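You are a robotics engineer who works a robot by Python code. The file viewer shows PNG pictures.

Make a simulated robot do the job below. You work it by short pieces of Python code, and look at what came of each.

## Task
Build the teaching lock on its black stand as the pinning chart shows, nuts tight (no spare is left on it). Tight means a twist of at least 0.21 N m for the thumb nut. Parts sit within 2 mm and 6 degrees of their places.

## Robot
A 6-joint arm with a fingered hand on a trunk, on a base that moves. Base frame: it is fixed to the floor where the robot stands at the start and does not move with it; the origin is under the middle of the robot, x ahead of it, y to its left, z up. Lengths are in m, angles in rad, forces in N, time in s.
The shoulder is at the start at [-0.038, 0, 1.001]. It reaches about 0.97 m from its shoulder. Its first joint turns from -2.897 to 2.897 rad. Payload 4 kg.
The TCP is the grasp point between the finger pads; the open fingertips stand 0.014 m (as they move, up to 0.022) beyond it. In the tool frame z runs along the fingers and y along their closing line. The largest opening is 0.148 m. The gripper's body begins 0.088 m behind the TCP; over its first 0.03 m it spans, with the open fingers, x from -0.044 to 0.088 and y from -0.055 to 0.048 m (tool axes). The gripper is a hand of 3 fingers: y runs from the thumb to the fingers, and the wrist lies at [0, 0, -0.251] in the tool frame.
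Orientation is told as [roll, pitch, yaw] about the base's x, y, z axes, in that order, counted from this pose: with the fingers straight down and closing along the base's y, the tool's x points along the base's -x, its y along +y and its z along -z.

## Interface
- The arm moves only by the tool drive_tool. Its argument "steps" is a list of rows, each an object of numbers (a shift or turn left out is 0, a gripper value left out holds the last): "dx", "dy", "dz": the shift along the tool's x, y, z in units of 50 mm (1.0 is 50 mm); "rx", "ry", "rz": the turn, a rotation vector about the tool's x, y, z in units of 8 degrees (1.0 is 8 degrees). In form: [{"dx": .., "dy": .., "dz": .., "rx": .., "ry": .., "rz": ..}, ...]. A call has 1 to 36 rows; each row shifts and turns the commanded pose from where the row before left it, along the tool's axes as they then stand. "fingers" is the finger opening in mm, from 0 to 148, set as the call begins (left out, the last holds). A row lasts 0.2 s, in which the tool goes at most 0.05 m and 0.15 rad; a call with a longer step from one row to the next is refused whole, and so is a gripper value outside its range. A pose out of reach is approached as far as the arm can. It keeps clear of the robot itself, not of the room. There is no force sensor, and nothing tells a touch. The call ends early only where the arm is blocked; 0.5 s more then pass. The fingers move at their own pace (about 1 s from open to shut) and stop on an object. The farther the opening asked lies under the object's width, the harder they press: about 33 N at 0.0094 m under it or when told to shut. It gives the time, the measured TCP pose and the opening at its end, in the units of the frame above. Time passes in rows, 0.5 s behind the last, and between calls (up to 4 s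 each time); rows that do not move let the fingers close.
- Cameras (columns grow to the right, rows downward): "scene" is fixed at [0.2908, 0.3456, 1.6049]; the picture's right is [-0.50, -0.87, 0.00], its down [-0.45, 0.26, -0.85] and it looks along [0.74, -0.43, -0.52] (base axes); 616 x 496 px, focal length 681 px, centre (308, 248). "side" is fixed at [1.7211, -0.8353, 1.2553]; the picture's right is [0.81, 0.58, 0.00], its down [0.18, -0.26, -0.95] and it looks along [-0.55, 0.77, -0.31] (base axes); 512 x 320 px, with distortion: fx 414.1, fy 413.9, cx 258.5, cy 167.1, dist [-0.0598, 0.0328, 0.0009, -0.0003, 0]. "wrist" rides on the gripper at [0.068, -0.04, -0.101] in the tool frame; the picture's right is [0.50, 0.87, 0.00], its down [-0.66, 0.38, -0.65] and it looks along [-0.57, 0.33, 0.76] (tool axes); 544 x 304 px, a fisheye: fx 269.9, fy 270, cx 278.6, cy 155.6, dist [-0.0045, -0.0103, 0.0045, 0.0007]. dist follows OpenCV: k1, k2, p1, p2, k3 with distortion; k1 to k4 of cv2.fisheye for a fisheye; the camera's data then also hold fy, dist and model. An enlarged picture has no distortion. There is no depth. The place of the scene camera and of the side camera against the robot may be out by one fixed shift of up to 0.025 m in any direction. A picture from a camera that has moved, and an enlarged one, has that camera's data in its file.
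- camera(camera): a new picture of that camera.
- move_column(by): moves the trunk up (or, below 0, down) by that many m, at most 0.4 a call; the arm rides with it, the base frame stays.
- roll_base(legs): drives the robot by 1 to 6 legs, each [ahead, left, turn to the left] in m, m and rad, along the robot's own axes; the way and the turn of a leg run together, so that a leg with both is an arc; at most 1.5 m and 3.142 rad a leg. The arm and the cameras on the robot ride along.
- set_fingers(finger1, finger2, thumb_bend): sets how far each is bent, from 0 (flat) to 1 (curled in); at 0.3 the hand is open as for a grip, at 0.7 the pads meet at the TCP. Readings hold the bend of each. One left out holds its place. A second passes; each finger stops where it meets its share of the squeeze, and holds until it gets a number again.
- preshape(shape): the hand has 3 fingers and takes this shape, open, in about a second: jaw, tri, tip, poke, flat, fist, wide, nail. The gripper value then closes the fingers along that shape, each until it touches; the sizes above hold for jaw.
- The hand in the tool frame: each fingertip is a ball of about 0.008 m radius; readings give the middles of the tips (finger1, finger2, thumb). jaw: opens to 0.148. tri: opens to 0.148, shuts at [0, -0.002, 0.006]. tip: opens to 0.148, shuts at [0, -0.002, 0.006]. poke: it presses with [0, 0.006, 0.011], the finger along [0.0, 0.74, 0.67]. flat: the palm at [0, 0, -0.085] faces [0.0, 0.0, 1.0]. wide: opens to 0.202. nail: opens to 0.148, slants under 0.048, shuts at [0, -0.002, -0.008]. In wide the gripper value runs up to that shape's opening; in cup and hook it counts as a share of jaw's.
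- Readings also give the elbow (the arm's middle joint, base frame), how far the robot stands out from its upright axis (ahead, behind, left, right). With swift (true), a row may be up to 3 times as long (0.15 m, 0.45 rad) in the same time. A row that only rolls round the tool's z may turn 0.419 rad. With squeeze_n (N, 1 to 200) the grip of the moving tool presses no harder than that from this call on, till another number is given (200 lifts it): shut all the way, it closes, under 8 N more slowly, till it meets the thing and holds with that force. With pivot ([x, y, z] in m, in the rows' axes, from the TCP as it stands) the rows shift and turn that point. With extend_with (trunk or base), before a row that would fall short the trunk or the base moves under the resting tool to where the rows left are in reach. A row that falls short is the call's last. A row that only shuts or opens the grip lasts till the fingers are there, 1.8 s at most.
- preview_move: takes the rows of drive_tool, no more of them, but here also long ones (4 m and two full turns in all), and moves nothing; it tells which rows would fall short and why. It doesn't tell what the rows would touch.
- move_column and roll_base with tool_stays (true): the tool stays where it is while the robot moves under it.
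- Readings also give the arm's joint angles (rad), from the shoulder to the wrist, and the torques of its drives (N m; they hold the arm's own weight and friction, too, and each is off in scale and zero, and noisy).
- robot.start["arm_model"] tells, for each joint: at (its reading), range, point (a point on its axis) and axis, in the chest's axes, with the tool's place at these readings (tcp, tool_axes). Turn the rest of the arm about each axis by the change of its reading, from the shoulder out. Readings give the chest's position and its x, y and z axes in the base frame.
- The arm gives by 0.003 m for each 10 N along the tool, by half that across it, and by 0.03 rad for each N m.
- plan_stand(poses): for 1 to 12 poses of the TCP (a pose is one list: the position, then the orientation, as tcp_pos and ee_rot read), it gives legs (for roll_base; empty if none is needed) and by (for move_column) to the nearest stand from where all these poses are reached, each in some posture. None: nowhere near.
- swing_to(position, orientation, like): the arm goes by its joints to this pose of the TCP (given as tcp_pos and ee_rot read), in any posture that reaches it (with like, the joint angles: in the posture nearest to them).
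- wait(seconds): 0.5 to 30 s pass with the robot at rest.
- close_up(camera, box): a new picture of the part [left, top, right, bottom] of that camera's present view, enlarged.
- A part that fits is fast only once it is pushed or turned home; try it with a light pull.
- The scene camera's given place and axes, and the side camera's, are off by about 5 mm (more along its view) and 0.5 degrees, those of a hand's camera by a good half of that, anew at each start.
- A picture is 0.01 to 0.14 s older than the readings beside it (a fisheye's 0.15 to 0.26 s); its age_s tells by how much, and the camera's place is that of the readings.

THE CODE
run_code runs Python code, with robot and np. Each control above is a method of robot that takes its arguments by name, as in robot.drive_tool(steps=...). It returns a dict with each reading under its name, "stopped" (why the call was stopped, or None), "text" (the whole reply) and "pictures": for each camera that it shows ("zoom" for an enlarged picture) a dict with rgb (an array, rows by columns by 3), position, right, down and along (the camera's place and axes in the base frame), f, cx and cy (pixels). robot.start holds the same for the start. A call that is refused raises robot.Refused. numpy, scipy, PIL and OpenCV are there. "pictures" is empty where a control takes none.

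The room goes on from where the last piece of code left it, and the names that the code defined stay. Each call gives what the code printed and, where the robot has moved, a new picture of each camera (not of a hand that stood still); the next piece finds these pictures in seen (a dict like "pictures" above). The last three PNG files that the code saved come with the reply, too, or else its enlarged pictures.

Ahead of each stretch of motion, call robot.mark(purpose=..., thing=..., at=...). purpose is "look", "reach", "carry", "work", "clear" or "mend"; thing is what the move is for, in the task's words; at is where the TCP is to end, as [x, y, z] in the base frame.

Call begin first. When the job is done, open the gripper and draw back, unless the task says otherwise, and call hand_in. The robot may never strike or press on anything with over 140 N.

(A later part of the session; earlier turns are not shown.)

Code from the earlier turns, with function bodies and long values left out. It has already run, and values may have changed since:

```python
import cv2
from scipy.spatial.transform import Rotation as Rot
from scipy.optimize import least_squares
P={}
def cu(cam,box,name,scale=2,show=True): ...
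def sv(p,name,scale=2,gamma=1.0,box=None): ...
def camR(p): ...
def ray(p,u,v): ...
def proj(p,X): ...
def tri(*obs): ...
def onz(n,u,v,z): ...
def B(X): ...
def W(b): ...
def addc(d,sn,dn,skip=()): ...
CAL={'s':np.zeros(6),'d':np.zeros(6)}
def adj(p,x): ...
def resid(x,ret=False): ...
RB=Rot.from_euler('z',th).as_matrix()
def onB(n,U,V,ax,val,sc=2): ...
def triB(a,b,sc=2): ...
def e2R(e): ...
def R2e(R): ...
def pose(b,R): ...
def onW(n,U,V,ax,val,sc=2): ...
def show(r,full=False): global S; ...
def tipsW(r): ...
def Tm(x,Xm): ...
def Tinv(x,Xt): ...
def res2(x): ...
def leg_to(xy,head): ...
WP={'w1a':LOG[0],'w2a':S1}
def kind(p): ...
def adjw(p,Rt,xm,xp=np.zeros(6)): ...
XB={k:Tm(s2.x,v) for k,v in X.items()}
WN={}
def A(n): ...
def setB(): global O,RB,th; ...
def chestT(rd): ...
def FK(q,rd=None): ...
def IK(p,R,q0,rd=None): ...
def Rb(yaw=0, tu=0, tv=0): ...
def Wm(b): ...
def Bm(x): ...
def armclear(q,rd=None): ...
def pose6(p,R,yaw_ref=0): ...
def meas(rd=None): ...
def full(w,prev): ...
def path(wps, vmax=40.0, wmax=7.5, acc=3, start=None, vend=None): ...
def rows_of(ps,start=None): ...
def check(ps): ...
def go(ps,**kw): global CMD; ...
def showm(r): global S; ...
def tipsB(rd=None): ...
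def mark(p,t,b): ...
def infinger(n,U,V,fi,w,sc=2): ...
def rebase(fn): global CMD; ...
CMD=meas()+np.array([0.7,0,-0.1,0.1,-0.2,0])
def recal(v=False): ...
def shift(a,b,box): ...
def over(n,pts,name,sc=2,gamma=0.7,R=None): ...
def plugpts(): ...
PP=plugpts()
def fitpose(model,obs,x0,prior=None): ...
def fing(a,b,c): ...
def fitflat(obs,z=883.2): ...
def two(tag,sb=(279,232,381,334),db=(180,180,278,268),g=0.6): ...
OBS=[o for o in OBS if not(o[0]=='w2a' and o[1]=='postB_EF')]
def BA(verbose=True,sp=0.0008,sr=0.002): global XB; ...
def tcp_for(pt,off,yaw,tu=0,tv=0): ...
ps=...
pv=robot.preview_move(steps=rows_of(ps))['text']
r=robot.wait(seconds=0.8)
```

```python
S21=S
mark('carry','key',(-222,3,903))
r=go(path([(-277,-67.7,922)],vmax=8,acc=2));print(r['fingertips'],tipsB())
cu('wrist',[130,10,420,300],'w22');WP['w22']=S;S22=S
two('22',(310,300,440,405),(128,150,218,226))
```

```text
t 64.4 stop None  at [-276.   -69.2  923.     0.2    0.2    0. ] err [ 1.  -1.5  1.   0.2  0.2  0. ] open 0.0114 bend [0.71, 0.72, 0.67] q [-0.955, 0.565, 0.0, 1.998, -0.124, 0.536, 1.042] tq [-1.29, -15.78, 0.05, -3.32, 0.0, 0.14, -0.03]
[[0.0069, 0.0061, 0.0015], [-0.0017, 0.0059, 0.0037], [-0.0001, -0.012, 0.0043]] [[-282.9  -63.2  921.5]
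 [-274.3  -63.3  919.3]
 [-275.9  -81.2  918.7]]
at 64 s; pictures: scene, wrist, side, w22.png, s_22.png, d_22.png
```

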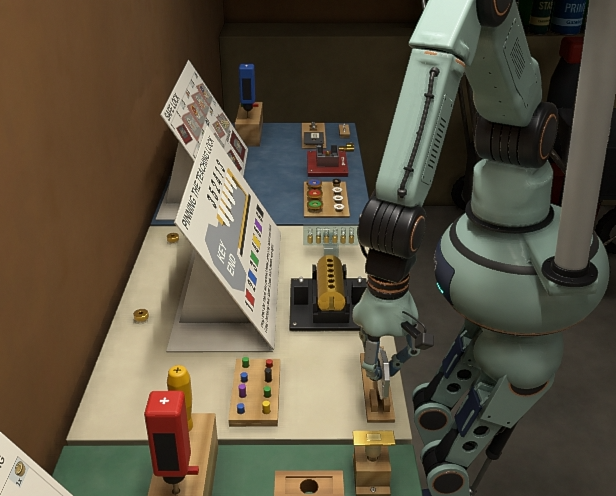

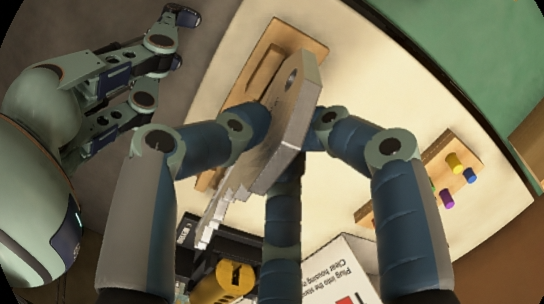

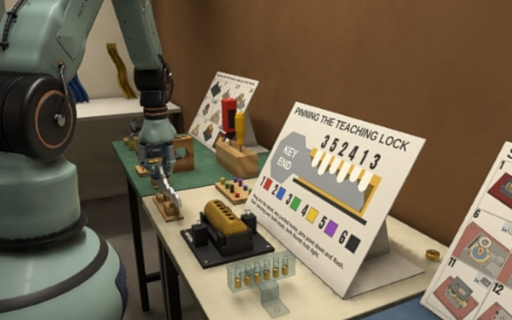

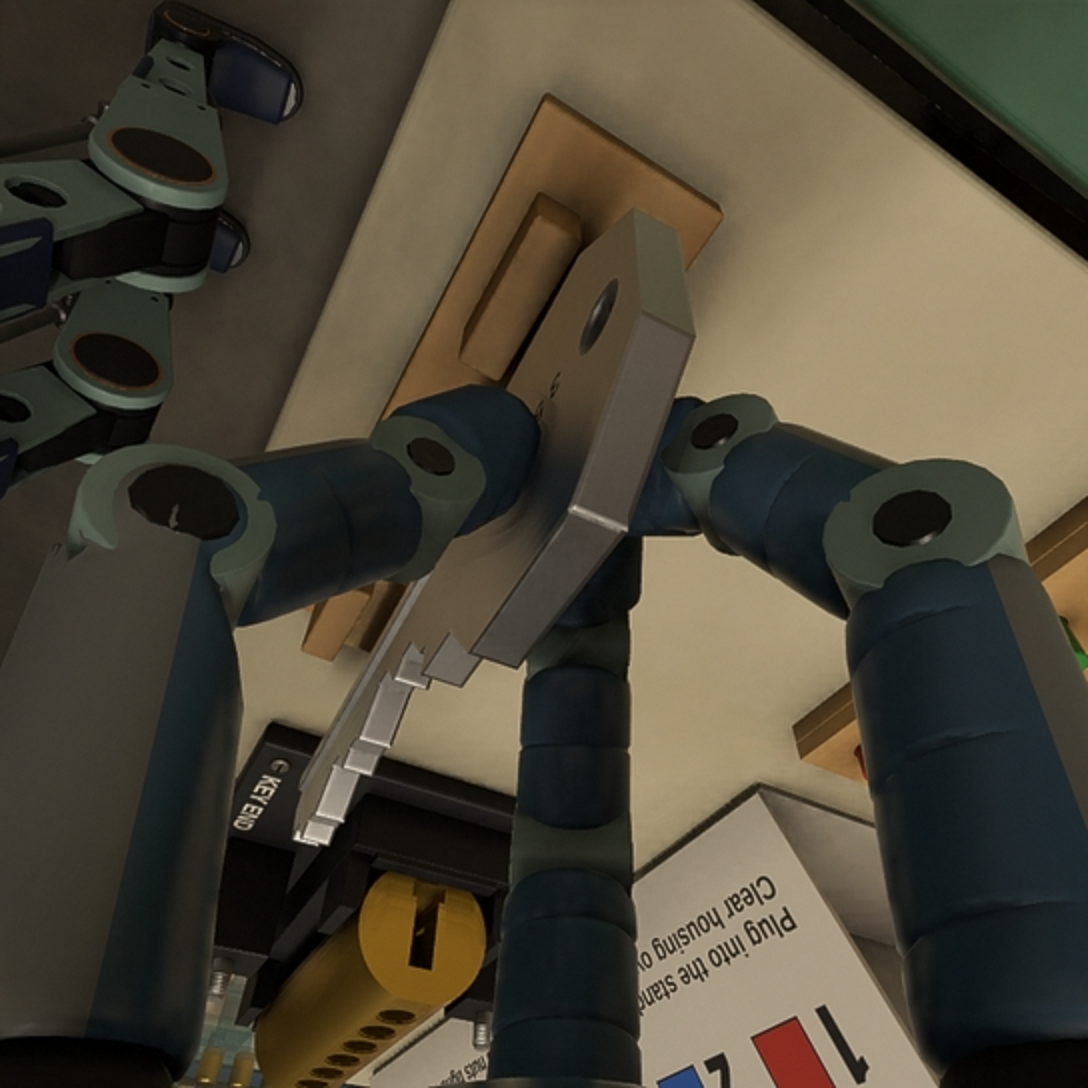

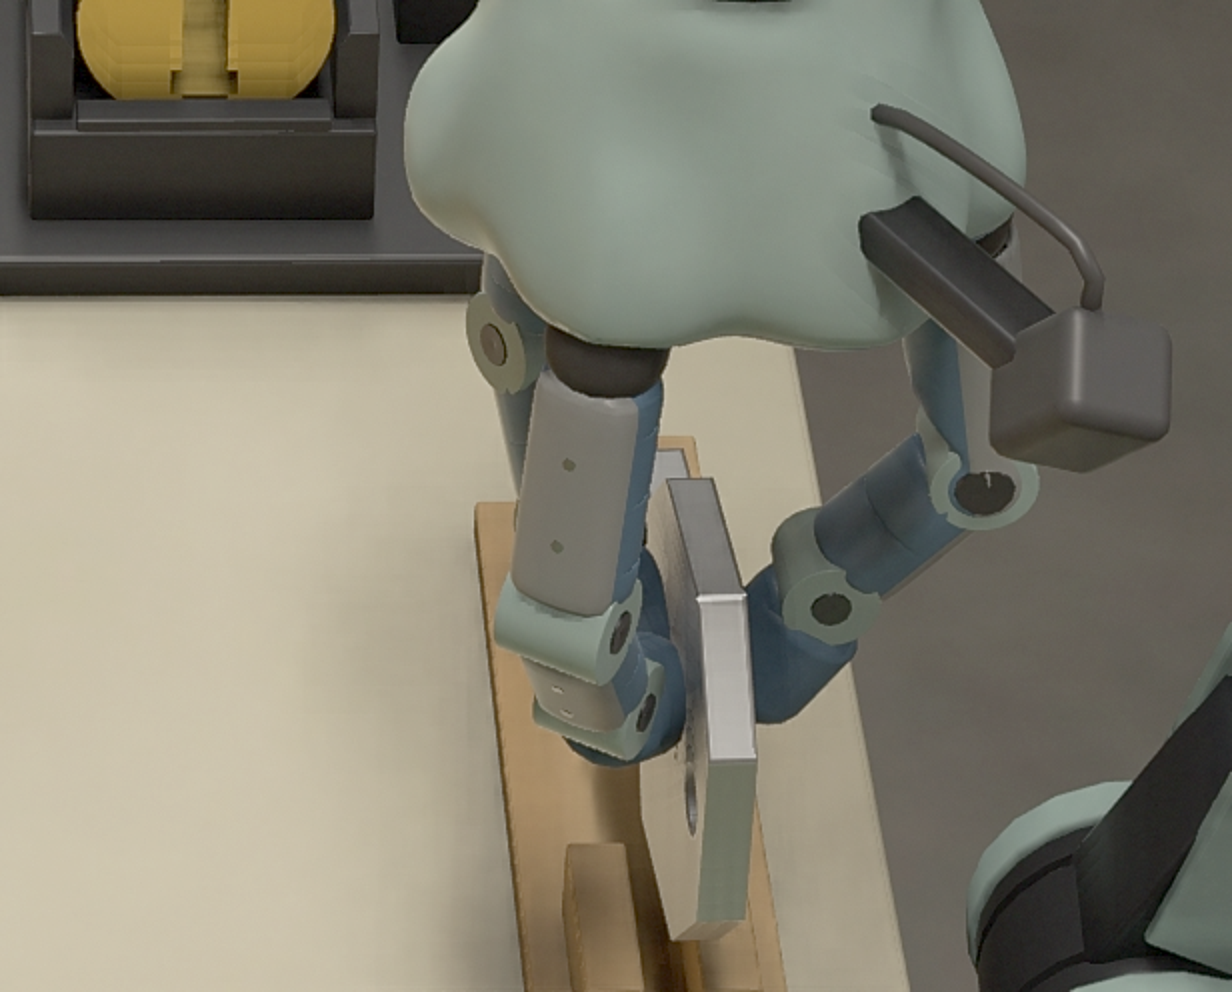

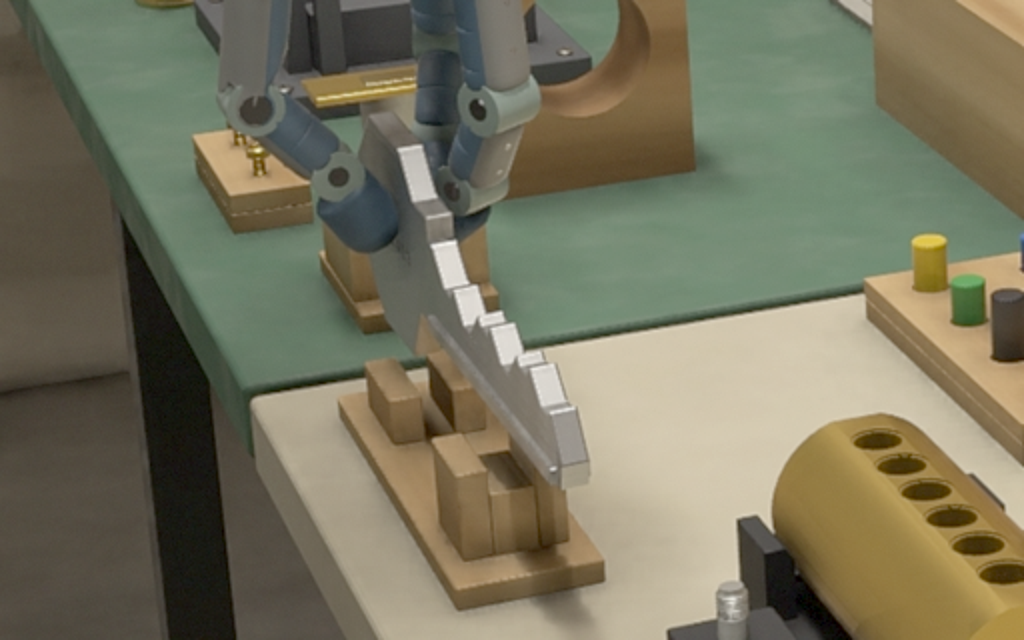

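```python
OBS+=[('w20','bowtopK_F',594,484,3),('w20','bowtopK_B',644,506,3),('w20','bowtopE_F',485,631,3),('w20','bowtopE_B',528,649,3),('w20','shF',424,664,3),('w20','shB',461,675,3),('w20','red',900,825,2),('w20','holdKF',545,127,3),
('w20','rearTF',658,308,3),('w20','rearTB',708,331,3),('s_key','rearTF',696,709,1.5),('s_key','rearTB',650,709,1.5),('w20','rearBF',642,219,3),('s_key','rearBF',686,858,1.5),
('s_tip','tipTopF',509,194,3),('d_tip','tipTopF',490,182,3),('s_tip','tipTopB',423,194,3),('d_tip','tipTopB',573,167,3),('s_tip','pk5F',528,251,3),('d_tip','pk5F',437,49,3),('s_tip','pk5B',443,251,3),('d_tip','pk5B',521,36,3),('w20','pk5F',279,845,3),('w20','pk5B',304,851,3)]
rebase(lambda:recal(True))
K0=np.array([(Bm(XB['shF'])[0]+Bm(XB['shB'])[0])/2,np.mean([Bm(XB[k])[1] for k in('shF','shB','tipTopF','tipTopB','bowtopK_F','bowtopK_B')]),Bm(XB['tipTopF'])[2]-20.5]);print(K0)
KP={k:Bm(XB[k])-K0 for k in ['bowtopK_F','bowtopK_B','bowtopE_F','bowtopE_B','shF','shB','rearTF','rearTB','rearBF','tipTopF','tipTopB','pk5F','pk5B']}
for k in KP: KP[k][1]=np.sign(KP[k][1])*3.75
KP.update({'noseTF':np.array([119.3,-3.75,7.3]),'noseTB':np.array([119.3,3.75,7.3]),'noseBF':np.array([119.3,-3.75,0]),'noseBB':np.array([119.3,3.75,0])})
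print({k:np.round(v,1) for k,v in KP.items()})
obs=[('s_22','bowtopK_F',746,597),('s_22','bowtopK_B',697,597),('s_22','bowtopE_F',712,478),('s_22','bowtopE_B',667,478),('s_22','rearTF',755,757),('s_22','rearTB',708,757),('s_22','rearBF',744,920),
('d_22','bowtopE_F',399,150),('d_22','bowtopE_B',423,145),('d_22','tipTopF',549,410),('d_22','tipTopB',576,406),('d_22','pk5F',529,369),('d_22','pk5B',555,363),('d_22','noseTF',561,467),('d_22','noseBF',563,488),('d_22','noseTB',589,462),
('w22','bowtopK_F',570,507,6),('w22','bowtopK_B',628,528,6),('w22','bowtopE_F',471,653,6),('w22','bowtopE_B',516,668,6),('w22','rearTF',642,311,6),('w22','rearTB',694,337,6),('w22','shF',423,674,6),('w22','shB',462,687,6),('w22','pk5F',303,835,4),('w22','pk5B',329,842,4)]
xk=fitpose(KP,obs,np.r_[K0+[0,0,27],0,0,0])
```

```text
cost 50.1 n 496 {'s': array([-0.0015, -0.0101,  0.0209, -0.0031, -0.0005,  0.0041]), 'd': array([ 0.0023, -0.0156,  0.0192, -0.0055,  0.0048, -0.0083]), 'w': array([-0.0013,  0.0001,  0.0036, -0.0034, -0.0016, -0.004 ]), 'tipz': np.float64(-0.0002013807652861685)}
pose noise(B) {0.0: array([-0. , -0.5,  0.3]), 2.6: array([ 0. ,  0.1, -0.4]), 12.4: array([-1.2, -0.9, -0.2]), 16.6: array([0.4, 0.7, 0.5]), 18.0: array([ 0.1, -1.4, -0.3]), 47.5: array([-0.3,  1.1, -0.9]), 49.0: array([ 0.1, -0.1, -0. ]), 60.4: array([0.3, 0.7, 3.1])}
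('d_key', 'holdEF', array([-3.0809,  0.7427]))
[ 1.2063 -0.2411  0.    ] [-29.3106 -29.5154 -29.3892]
[-237.2168  -69.8546  866.7299]
{'bowtopK_F': array([-57.4,  -3.8,  48.9]), 'bowtopK_B': array([-57.3,   3.8,  48.7]), 'bowtopE_F': array([-26.1,  -3.8,  49. ]), 'bowtopE_B': array([-26.2,   3.8,  49.2]), 'shF': array([ 0. , -3.8, 36. ]), 'shB': array([-0. ,  3.8, 36. ]), 'rearTF': array([-74.6,  -3.8,  29.9]), 'rearTB': array([-75.5,   3.8,  30.7]), 'rearBF': array([-75.4,  -3.8,  -2.2]), 'tipTopF': array([111.5,  -3.8,  20.5]), 'tipTopB': array([111.5,   3.8,  20.5]), 'pk5F': array([95.2, -3.8, 26.8]), 'pk5B': array([95.4,  3.8, 26.7]), 'noseTF': array([119.3,  -3.8,   7.3]), 'noseTB': array([119.3,   3.8,   7.3]), 'noseBF': array([119.3,  -3.8,   0. ]), 'noseBB': array([119.3,   3.8,   0. ])}
pose [-239.8  -69.4  891.9    0.5    3.7    3.2] res [-1.  -1.1  0.2  0.  -0.  -0.1 -0.1  0.5 -0.1  0.5  0.6  1.  -0.4 -0.1 -0.4 -0.8 -0.4 -0.7  0.2  0.8 -0.2  0.1  0.1 -0.5  0.2  0.3  0.2 -0.5 -0.1  0.8 -0.7
 -0.8 -0.   0.3 -0.8  0.3 -0.  -0.5  0.3 -0.3 -0.8  1.  -0.3  0.5 -0.  -0.3 -0.  -0.4 -0.1  0.2  0.4  0.1]
at 64 s; pictures: none, as the robot has not moved
```

```python
def Tof(x):
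    T=np.eye(4);T[:3,:3]=Rot.from_euler('xyz',np.radians(x[3:])).as_matrix();T[:3,3]=x[:3];return T
def Th(c):
    T=np.eye(4);T[:3,:3]=RB.T@Rb(*c[3:]);T[:3,3]=c[:3];return T
def hand_for(xnow,xwant,base=None):
    b=CMD if base is None else base
    T=Tof(np.array(xwant,float))@np.linalg.inv(Tof(xnow))@Th(b);return pose6(Wm(T[:3,3]),RB@T[:3,:3],b[3])
tg=hand_for(xk,[-190,0.85,874.2,0,0,0],base=meas()-np.array([0,0,0.7,0,0,0]));print(tg)
mark('carry','key',tg)
ps=path([np.r_[-268,-45,924,tg[3:]*0.3],np.r_[-248,-8,917,tg[3:]*0.85],tg],vmax=14,wmax=3,acc=3);print(len(ps))
r=go(ps);print(r['fingertips'])
cu('wrist',[130,10,420,300],'w23');WP['w23']=S
two('23',(275,285,395,385),(150,170,240,240))
```

```text
[-227.69      3.4358  902.1562   -3.0056   -0.2689   -3.7454]
9
t 66.6 stop None  at [-228.7    4.   903.1   -2.9    0.1   -3.8] err [-1.   0.5  0.9  0.1  0.4 -0.1] open 0.0114 bend [0.71, 0.72, 0.67] q [-0.791, 0.641, 0.0, 1.913, -0.183, 0.59, 0.981] tq [-1.22, -16.96, -0.17, -3.24, -0.14, 0.1, 0.09]
[[0.0069, 0.0061, 0.0015], [-0.0017, 0.0059, 0.0037], [-0.0001, -0.012, 0.0043]]
at 67 s; pictures: scene, wrist, side, w23.png, s_23.png, d_23.png
```

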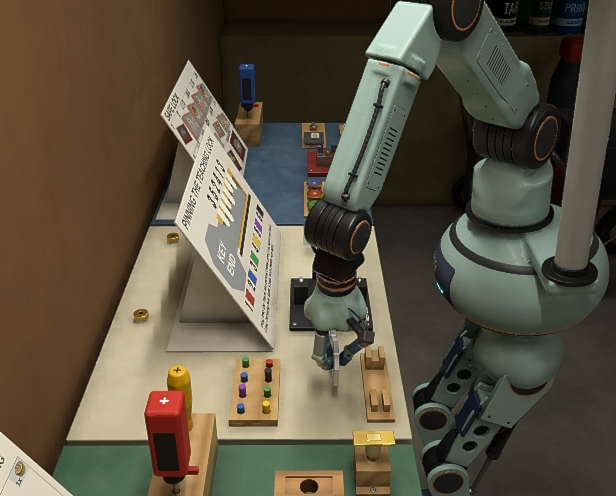

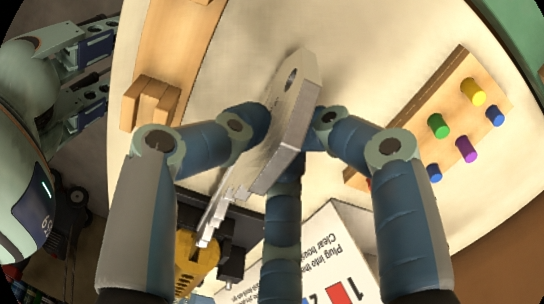

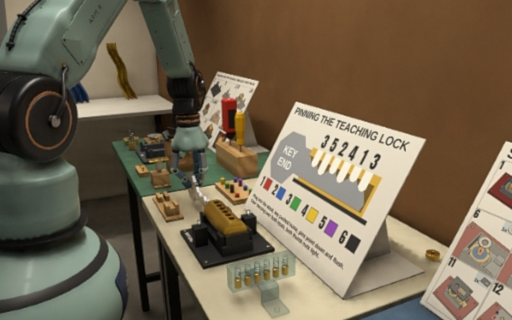

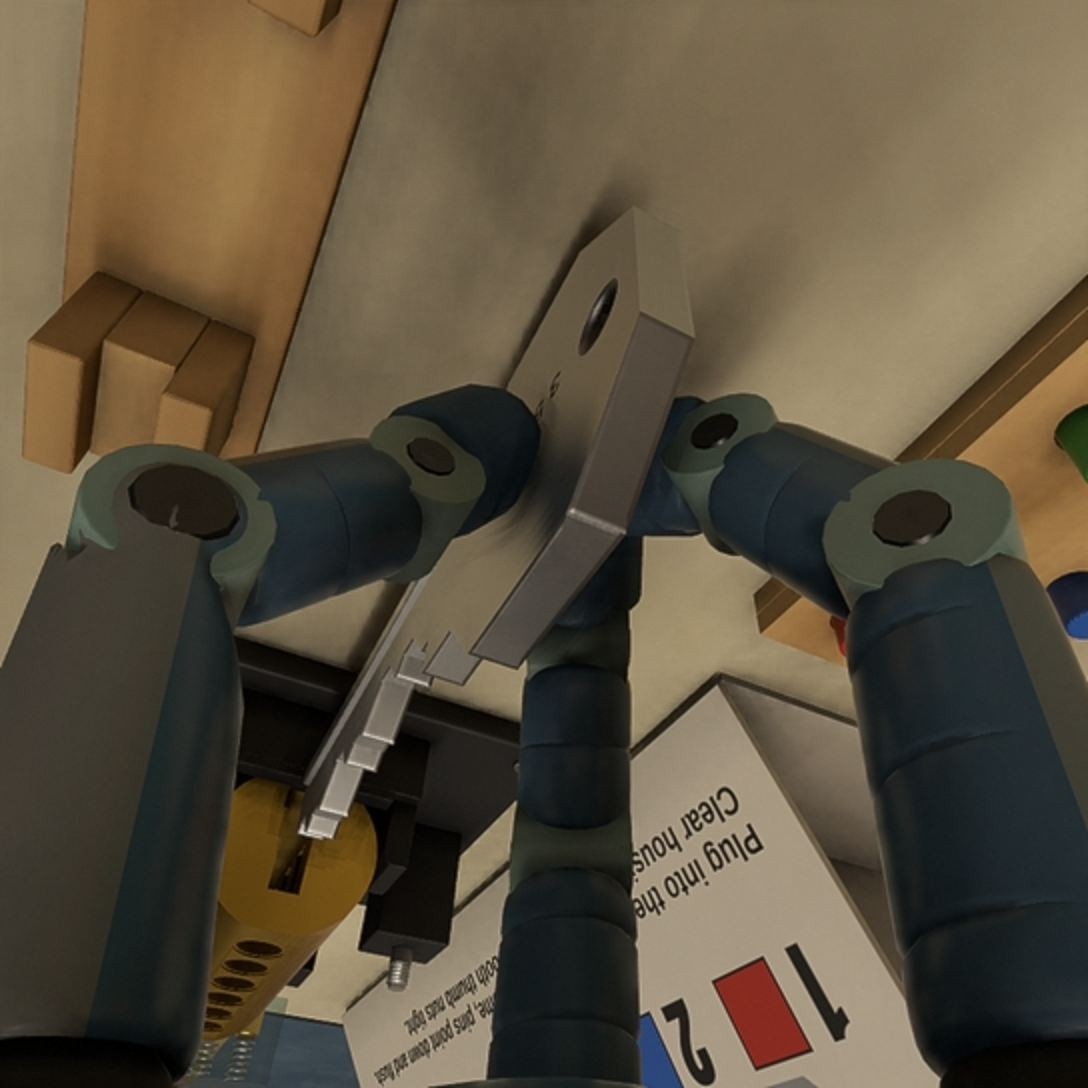

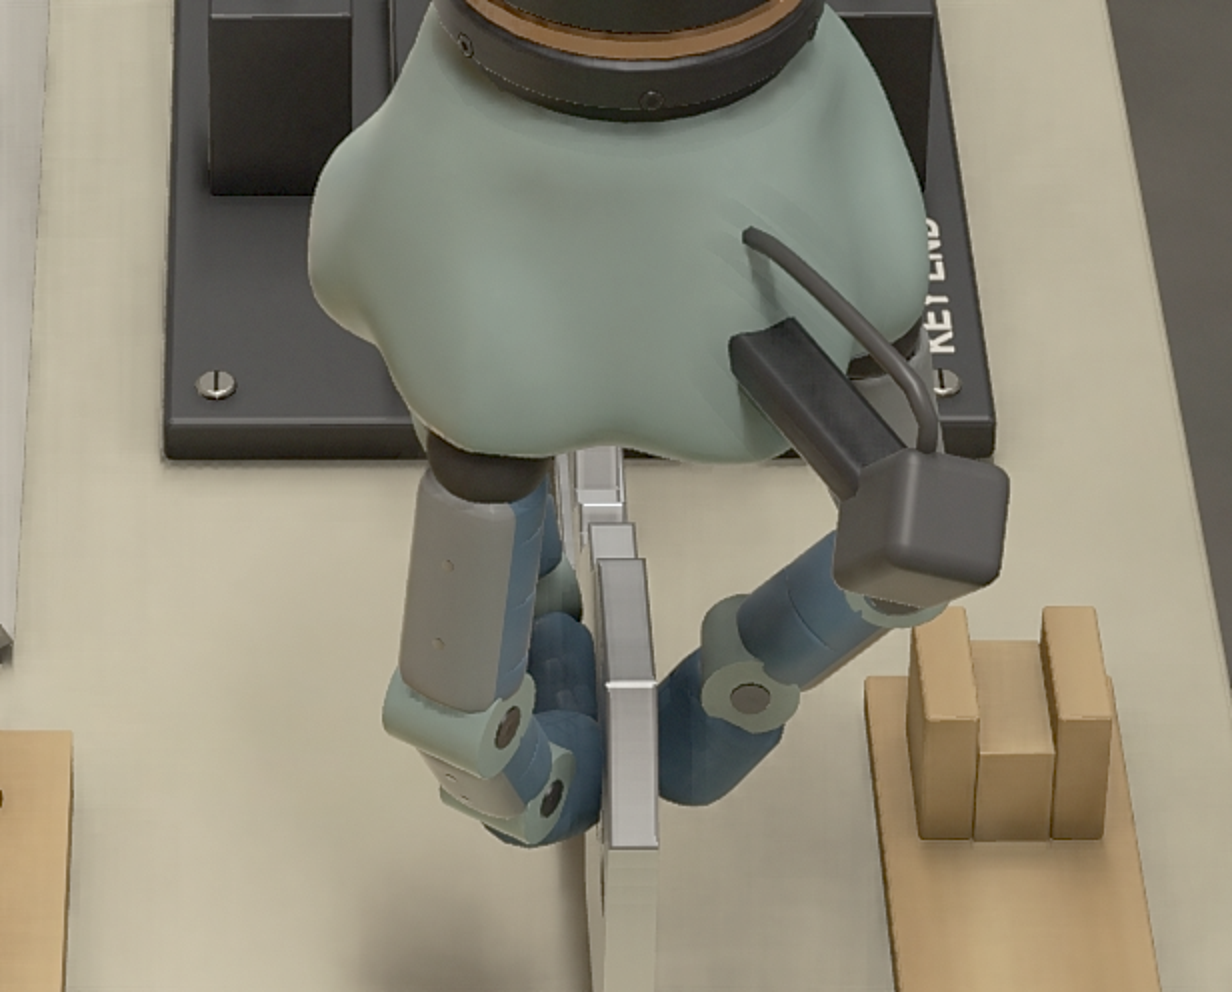

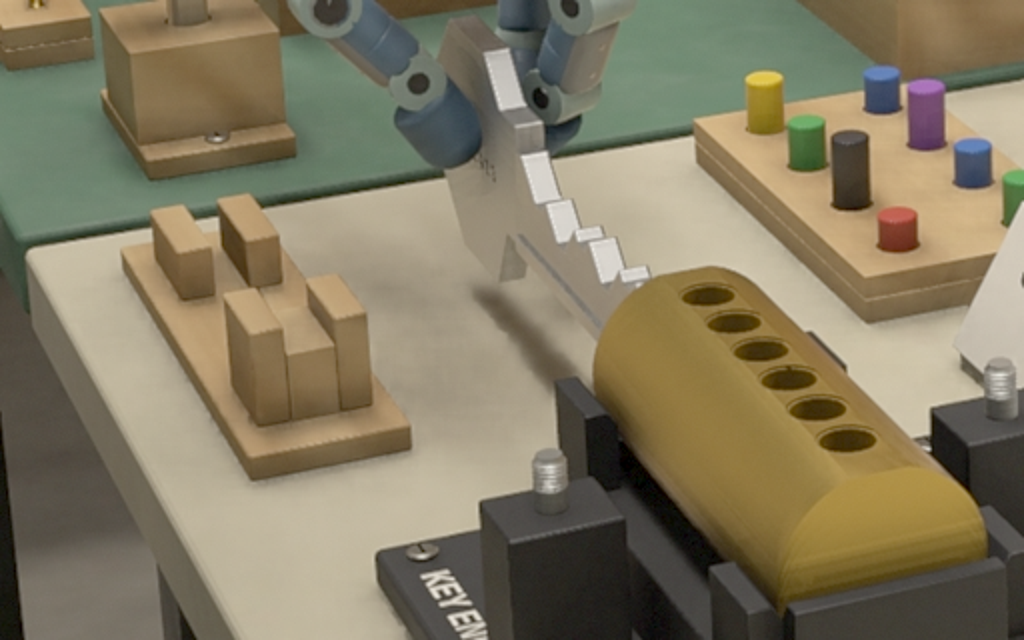

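```python
S23=S
cu('wrist',[170,215,235,280],'w23z',show=False);WP['w23z']=S;sv(P['w23z'],'w23z',2,0.6)
cu('side',[180,168,225,205],'d_23z',show=False);sv(P['d_23z'],'d_23z',2,0.8)
cu('scene',[315,325,355,385],'s_23z',show=False);sv(P['s_23z'],'s_23z',2,0.8)
```

```text
at 67 s; pictures: w23z.png, d_23z.png, s_23z.png
```

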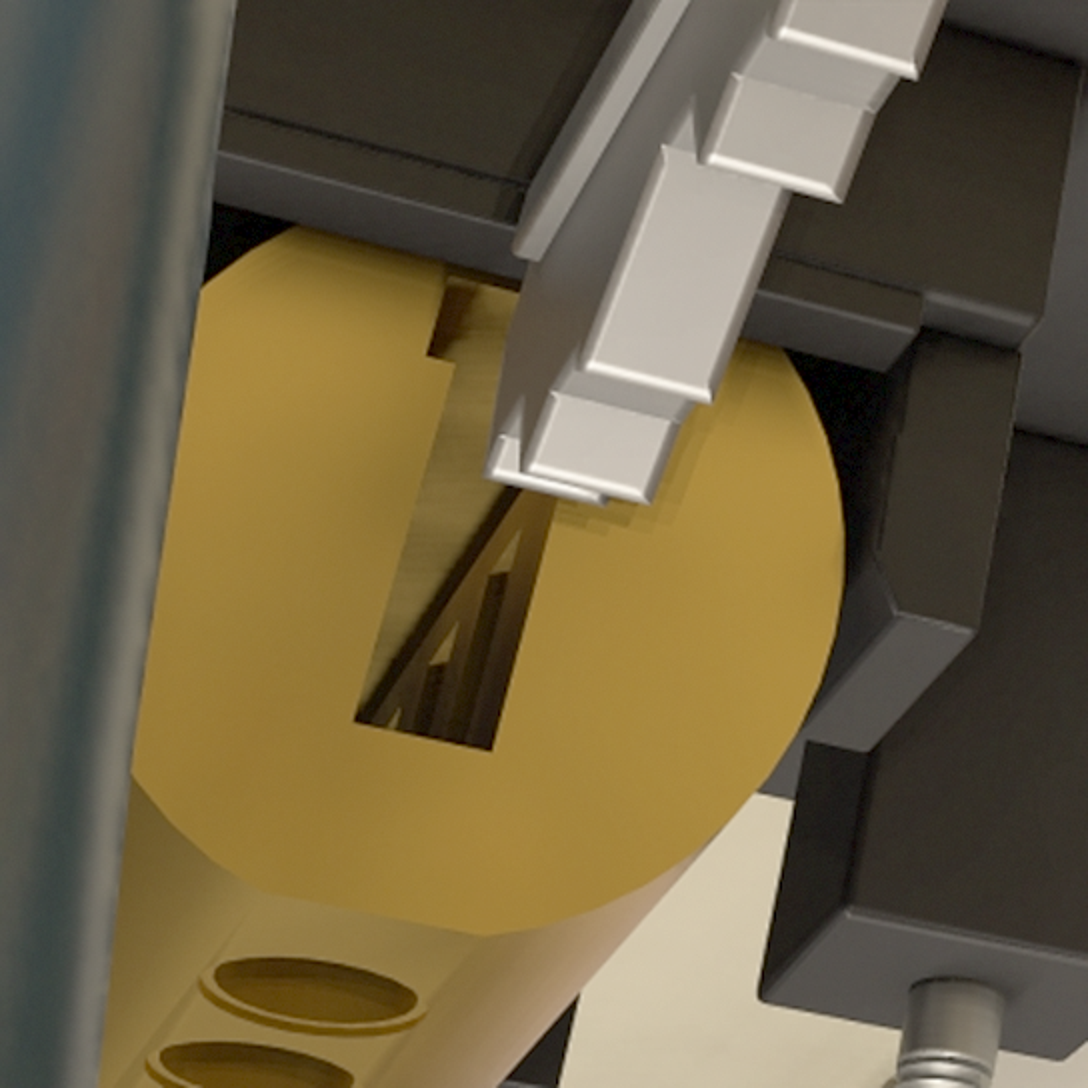

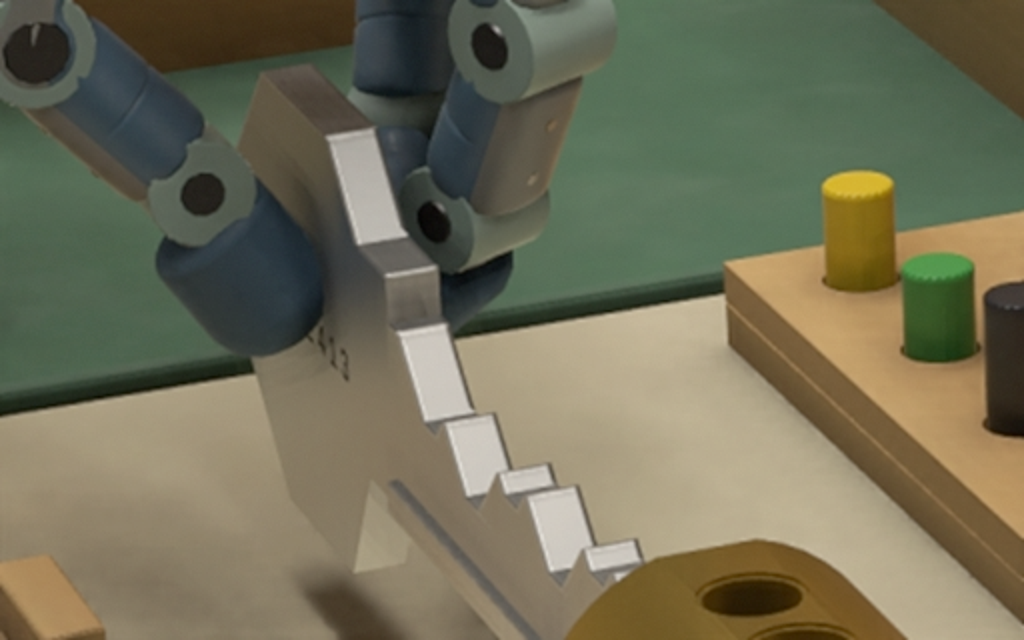

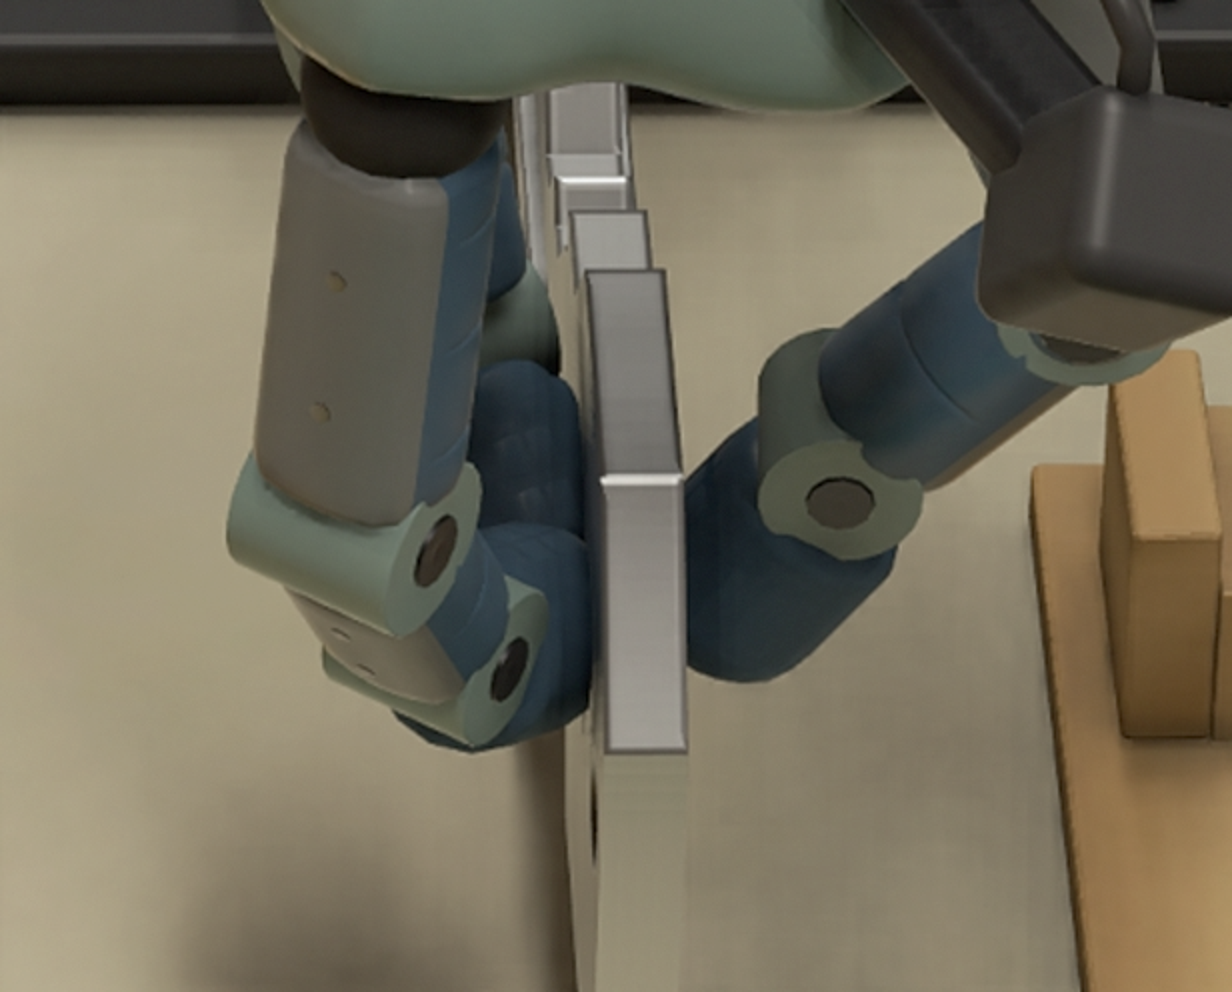

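```python
xpl=fitpose(PP,[('s_19','g4',616,374),('s_19','g1',625,530),('d_19','g6',536,277)]+[('d_23','g%d'%(i+1),*uv) for i,uv in enumerate([(708,294),(733,322),(760,349),(788,378),(817,408),(847,440)])],[0,0.8,890.5,0,0,180],prior=[5,5,5,0.1,0.1,0.3])
uf=xpl[0]-62.5;print('face',uf)
KW={k:onB('s_19',*uv,0,uf) for k,uv in {'tB':(603,629),'tF':(651,629),'sFo':(660,734),'sFi':(648,734),'bF':(660,759),'bB':(590,759),'sBo':(590,734)}.items()};print(KW)
def localcam(n,pts,newname,trans=False):
    p0=A(n);Xs=np.array([Wm(a) for a,_,_ in pts]);uv=np.array([[U,V] for _,U,V in pts],float)
    f=lambda x:np.r_[(proj(adj(p0,x),Xs)*2-uv).ravel()/2,x[:3]/0.001,x[3:]/0.003]
    s=least_squares(f,np.zeros(6),x_scale=0.001);print('localcam',np.round(s.x*1000,1),np.round(s.fun[:-6]*2,1));FIX[newname]=adj(p0,s.x)
FIX={}
def A(n):
    if n in FIX: return FIX[n]
    p=P[n];k=kind(p)
    if k!='w': return adj(p,CAL[k])
    rd=WP[n];return adjw(p,e2R(rd['ee_rot']),CAL['w'],WN.get(rd['clock'],np.zeros(6)))
localcam('w23z',[(KW['tF'],354,721),(KW['tB'],492,750),(KW['sFo'],427,355),(KW['bF'],447,276),(xpl[:3]+[-46.3,0,24],314,997)],'w23c')
KP['pk4F']=np.array([83.4,-3.75,25.7]);KP['pk4B']=np.array([83.4,3.75,25.7]);KP['flF']=np.array([114.3,-5.75,4.2])
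obs=[('s_23z','bowtopK_F',683,479),('s_23z','bowtopK_B',601,480),('s_23z','bowtopE_F',665,269),('s_23z','bowtopE_B',585,270),('s_23z','shF',647,210),('s_23z','shB',569,211),('s_23z','rearTF',687,752),('s_23z','rearTB',605,752),
('d_23z','bowtopE_F',326,136),('d_23z','bowtopE_B',374,128),('d_23z','shF',384,275),('d_23z','shB',437,268),('d_23z','bowtopK_B',311,66),('d_23z','pk4F',583,549),('d_23z','pk4B',638,541)]
xa=fitpose(KP,obs,[-190,0.85,874.2,0,0,0])
obs+=[('w23c','tipTopF',485,476,3),('w23c','tipTopB',607,504,3),('w23c','pk5F',521,473,3),('w23c','pk5B',650,504,3),('w23c','pk4F',579,367,3),('w23c','pk4B',709,403,3)]
xk=fitpose(KP,obs,xa)
for x in (xa,xk): print('nose bottom',(Tof(x)@[119.3,0,0,1])[:3])
print('flange in wrist',onB('w23c',513,255,0,xk[0]+114.3))
```

```text
pose [ -0.4  -0.2 890.8  -0.   -0.  179.9] res [ 2.8  0.6  3.   0.1 -1.7 -0.2  0.3  0.3  0.8 -0.3  0.7  0.1  0.6 -0.   0.6 -0.1  0.5 -0.7 -0.1 -0.2  0.1 -0.  -0.2 -0.3]
face -62.8569028833128
{'tB': array([-62.9,   5.5, 903.4]), 'tF': array([-62.9,  -3.5, 903.4]), 'sFo': array([-62.9,  -5.8, 879. ]), 'sFi': array([-62.9,  -3.5, 879. ]), 'bF': array([-62.9,  -5.9, 873.1]), 'bB': array([-62.9,   7.4, 873.2]), 'sBo': array([-62.9,   7.5, 879.1])}
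localcam [-0.4  1.7  0.2  3.3 -2.8 -2.4] [  5.   -0.3   6.4  -0.4  -1.1   0.5   0.2   0.2 -10.2   0. ]
pose [-190.7    0.2  874.1    0.3    0.6    0.5] res [-0.7 -0.5  1.1 -0.4 -0.5  1.4  1.3  0.8 -0.5  0.6  1.3  0.5 -0.8 -0.8  1.2 -0.9  0.3  0.3  0.7 -0.4  1.5  0.9 -0.2 -0.   0.3  0.3  0.3 -0.5 -0.9 -1.5]
pose [-190.8    0.6  874.2    0.7    0.6    0.8] res [-0.2 -0.3  1.6 -0.2 -0.7  1.6  1.2  0.9 -1.6  0.9  0.2  0.6 -0.5 -0.6  1.5 -0.7  0.3  0.2  0.6 -0.8  2.2  0.6  0.4 -0.5 -0.1  0.   2.5 -1.   1.2 -2.3  0.8
  0.2 -1.  -0.   0.6 -0.8 -1.2 -1.5 -0.7  1.3 -1.4 -0.1]
nose bottom [-71.3782   1.2839 872.8657]
nose bottom [-71.4955   2.2542 872.9006]
flange in wrist [-76.5  -3.6 877.4]
at 67 s; pictures: none, as the robot has not moved
```

```python
print([onB('s_22',*uv,0,uf) for uv in [(170,95),(237,95),(170,70),(238,70),(183,40),(227,40)]],[onB('s_22',*uv,0,uf) for uv in [(76,15),(334,15)]],[onB('s_19',*uv,0,uf) for uv in [(495,683),(758,683)]])
sv(P['s_22'],'t1',8,0.7,box=(0,0,200,80))
```

```text
[array([-62.9,   6.6, 873.2]), array([-62.9,  -6.6, 873.1]), array([-62.9,   6.7, 879.2]), array([-62.9,  -6.6, 879.2]), array([-62.9,   4.3, 886.4]), array([-62.9,  -4.3, 886.4])] [array([-62.9,  25.2, 892.5]), array([-62.9, -25. , 892.3])] [array([-62.9,  25.7, 891. ]), array([-62.9, -24. , 890.9])]
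at 67 s; pictures: t1.png
```

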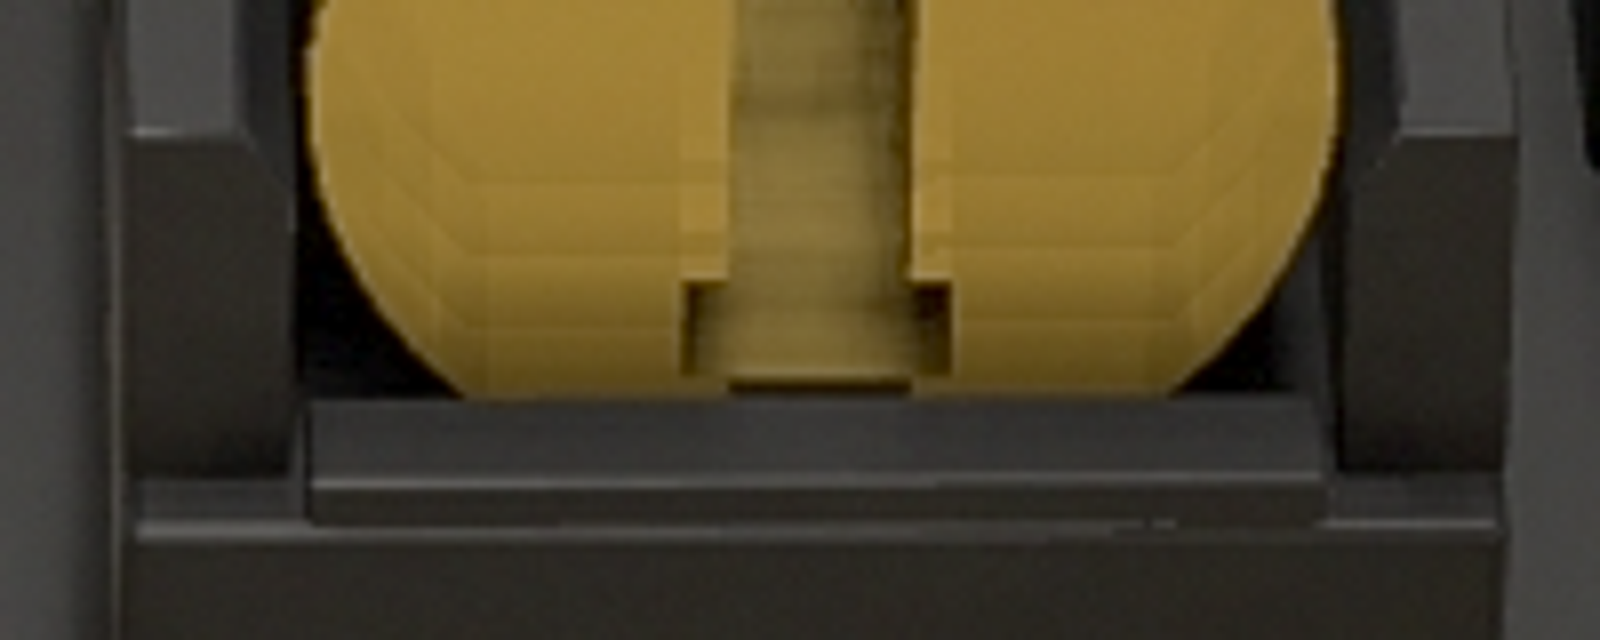

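```python
KW={k:v-np.array([0,0.9,0]) for k,v in KW.items()}
localcam('w23z',[(KW['tF'],354,721),(KW['tB'],492,750),(KW['sFo'],427,355),(KW['bF'],447,276),(np.array([-46.7,0,914.6]),314,997)],'w23c')
xk=fitpose(KP,obs,xa)
print('nose bottom',(Tof(xk)@[119.3,0,0,1])[:3],'flange',onB('w23c',513,255,0,xk[0]+114.3),'tipTop',onB('w23c',485,476,0,xk[0]+111.7),onB('w23c',607,504,0,xk[0]+111.7))
```

```text
localcam [-0.3  0.6  0.2 -2.7  0.8  1.6] [ 0.4 -0.6  1.8  0.6 -2.6 -0.2 -0.6 -0.6  0.8  0.8]
pose [-190.7    0.2  874.1    0.3    0.6    0.5] res [-0.7 -0.5  1.1 -0.3 -0.5  1.5  1.3  0.8 -0.5  0.7  1.3  0.6 -0.8 -0.8  1.2 -0.8  0.3  0.3  0.7 -0.4  1.5  0.9 -0.2 -0.   0.3  0.3  0.3 -0.4 -0.9 -1.5  0.6
  0.2 -1.3  0.1  1.1 -0.6 -0.7 -1.2  0.4  1.6 -0.3  0.3]
nose bottom [-71.4072   1.29   872.8325] flange [-76.4  -4.5 877.4] tipTop [-79.   -2.8 893.4] [-79.    5.1 893.3]
at 67 s; pictures: none, as the robot has not moved
```

```python
tg=hand_for(xk,[-186,0,874.4,0,0,0]);print(tg-CMD)
mid=tg.copy();mid[0]-=3
r=go([mid,tg,tg]);S24=S
cu('wrist',[170,215,235,280],'w24z',show=False);WP['w24z']=S;sv(P['w24z'],'w24z',2,0.6)
cu('side',[180,168,225,205],'d_24z',show=False);sv(P['d_24z'],'d_24z',2,0.8)
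cu('scene',[315,325,355,385],'s_24z',show=False)
def track(a,b,U,V,h=14,m=45):
    ga=cv2.cvtColor(P[a]['rgb'],cv2.COLOR_RGB2GRAY).astype(np.float32);gb=cv2.cvtColor(P[b]['rgb'],cv2.COLOR_RGB2GRAY).astype(np.float32)
    ga=cv2.resize(ga,None,fx=2,fy=2,interpolation=cv2.INTER_CUBIC);gb=cv2.resize(gb,None,fx=2,fy=2,interpolation=cv2.INTER_CUBIC)
    U,V=int(U),int(V);h*=2;m*=2;ga=np.pad(ga,h+m,mode='edge');gb=np.pad(gb,h+m,mode='edge');U0,V0=U+h+m,V+h+m
    res=cv2.matchTemplate(gb[V0-h-m:V0+h+m,U0-h-m:U0+h+m],ga[V0-h:V0+h,U0-h:U0+h],cv2.TM_CCOEFF_NORMED);_,mx,_,loc=cv2.minMaxLoc(res)
    return U+loc[0]-m,V+loc[1]-m,round(mx,2)
def retrack(obs,mp,**kw):
    out=[]
    for n,k,U,V,*sg in obs:
        if n not in mp: continue
        src,dst,nm=mp[n];u,v,q=track(src,dst,U,V,**kw)
        if q>0.85: out.append((nm,k,u,v,*sg))
        else: print('lost',n,k,q)
    return out
cp=[(KW['tF'],354,721),(KW['tB'],492,750),(np.array([-46.7,0,914.6]),314,997),(KW['sFo'],427,355)]
cp2=[(a,*track('w23z','w24z',U,V,h=20)) for a,U,V in cp];print([c[1:] for c in cp2])
localcam('w24z',[c[:3] for c in cp2 if c[3]>0.85],'w24c')
obs23=obs
obs24=retrack(obs23,{'s_23z':('s_23z','s_24z','s_24z'),'d_23z':('d_23z','d_24z','d_24z'),'w23c':('w23z','w24z','w24c')})
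xk=fitpose(KP,obs24,xk);print('nose bottom',(Tof(xk)@[119.3,0,0,1])[:3])
```

```text
[ 4.43    0.319  -0.1219 -0.5134 -0.3323 -0.6093]
t 67.3 stop None  at [-225.2    4.1  902.4   -3.4   -0.4   -4.1] err [-2.   0.4  0.4  0.2  0.2  0.2] open 0.0114 bend [0.71, 0.72, 0.67] q [-0.784, 0.641, 0.0, 1.913, -0.178, 0.599, 0.977] tq [-0.86, -17.63, -0.05, -3.01, -0.1, 0.13, 0.0]
[(395, 702, 0.99), (532, 732, 1.0), (358, 979, 0.99), (468, 335, 0.94)]
localcam [-1.3  1.5 -0.9  0.7  2.6  1.1] [ 0.4 -1.1  3.6  0.2 -1.9  1.8 -1.8 -1.3]
lost s_23z shF 0.81
pose [-187.1   -0.4  874.     0.1    0.5   -0. ] res [-0.9 -0.4  1.5 -0.4 -0.6  1.8  0.9  1.   0.9  2.4 -0.5 -0.7  0.5 -0.9 -0.2 -0.3  0.3 -1.4  1.1  0.6 -0.5 -0.2  4.3  3.6 -0.8  0.6 -1.3 -0.3  0.9  0.5 -0.9
  0.3  1.2 -0.6 -0.5 -0.9  0.6  1.7 -0.1  0.6]
nose bottom [-67.8468  -0.5082 872.9878]
at 67 s; pictures: scene, wrist, side, w24z.png, d_24z.png
```

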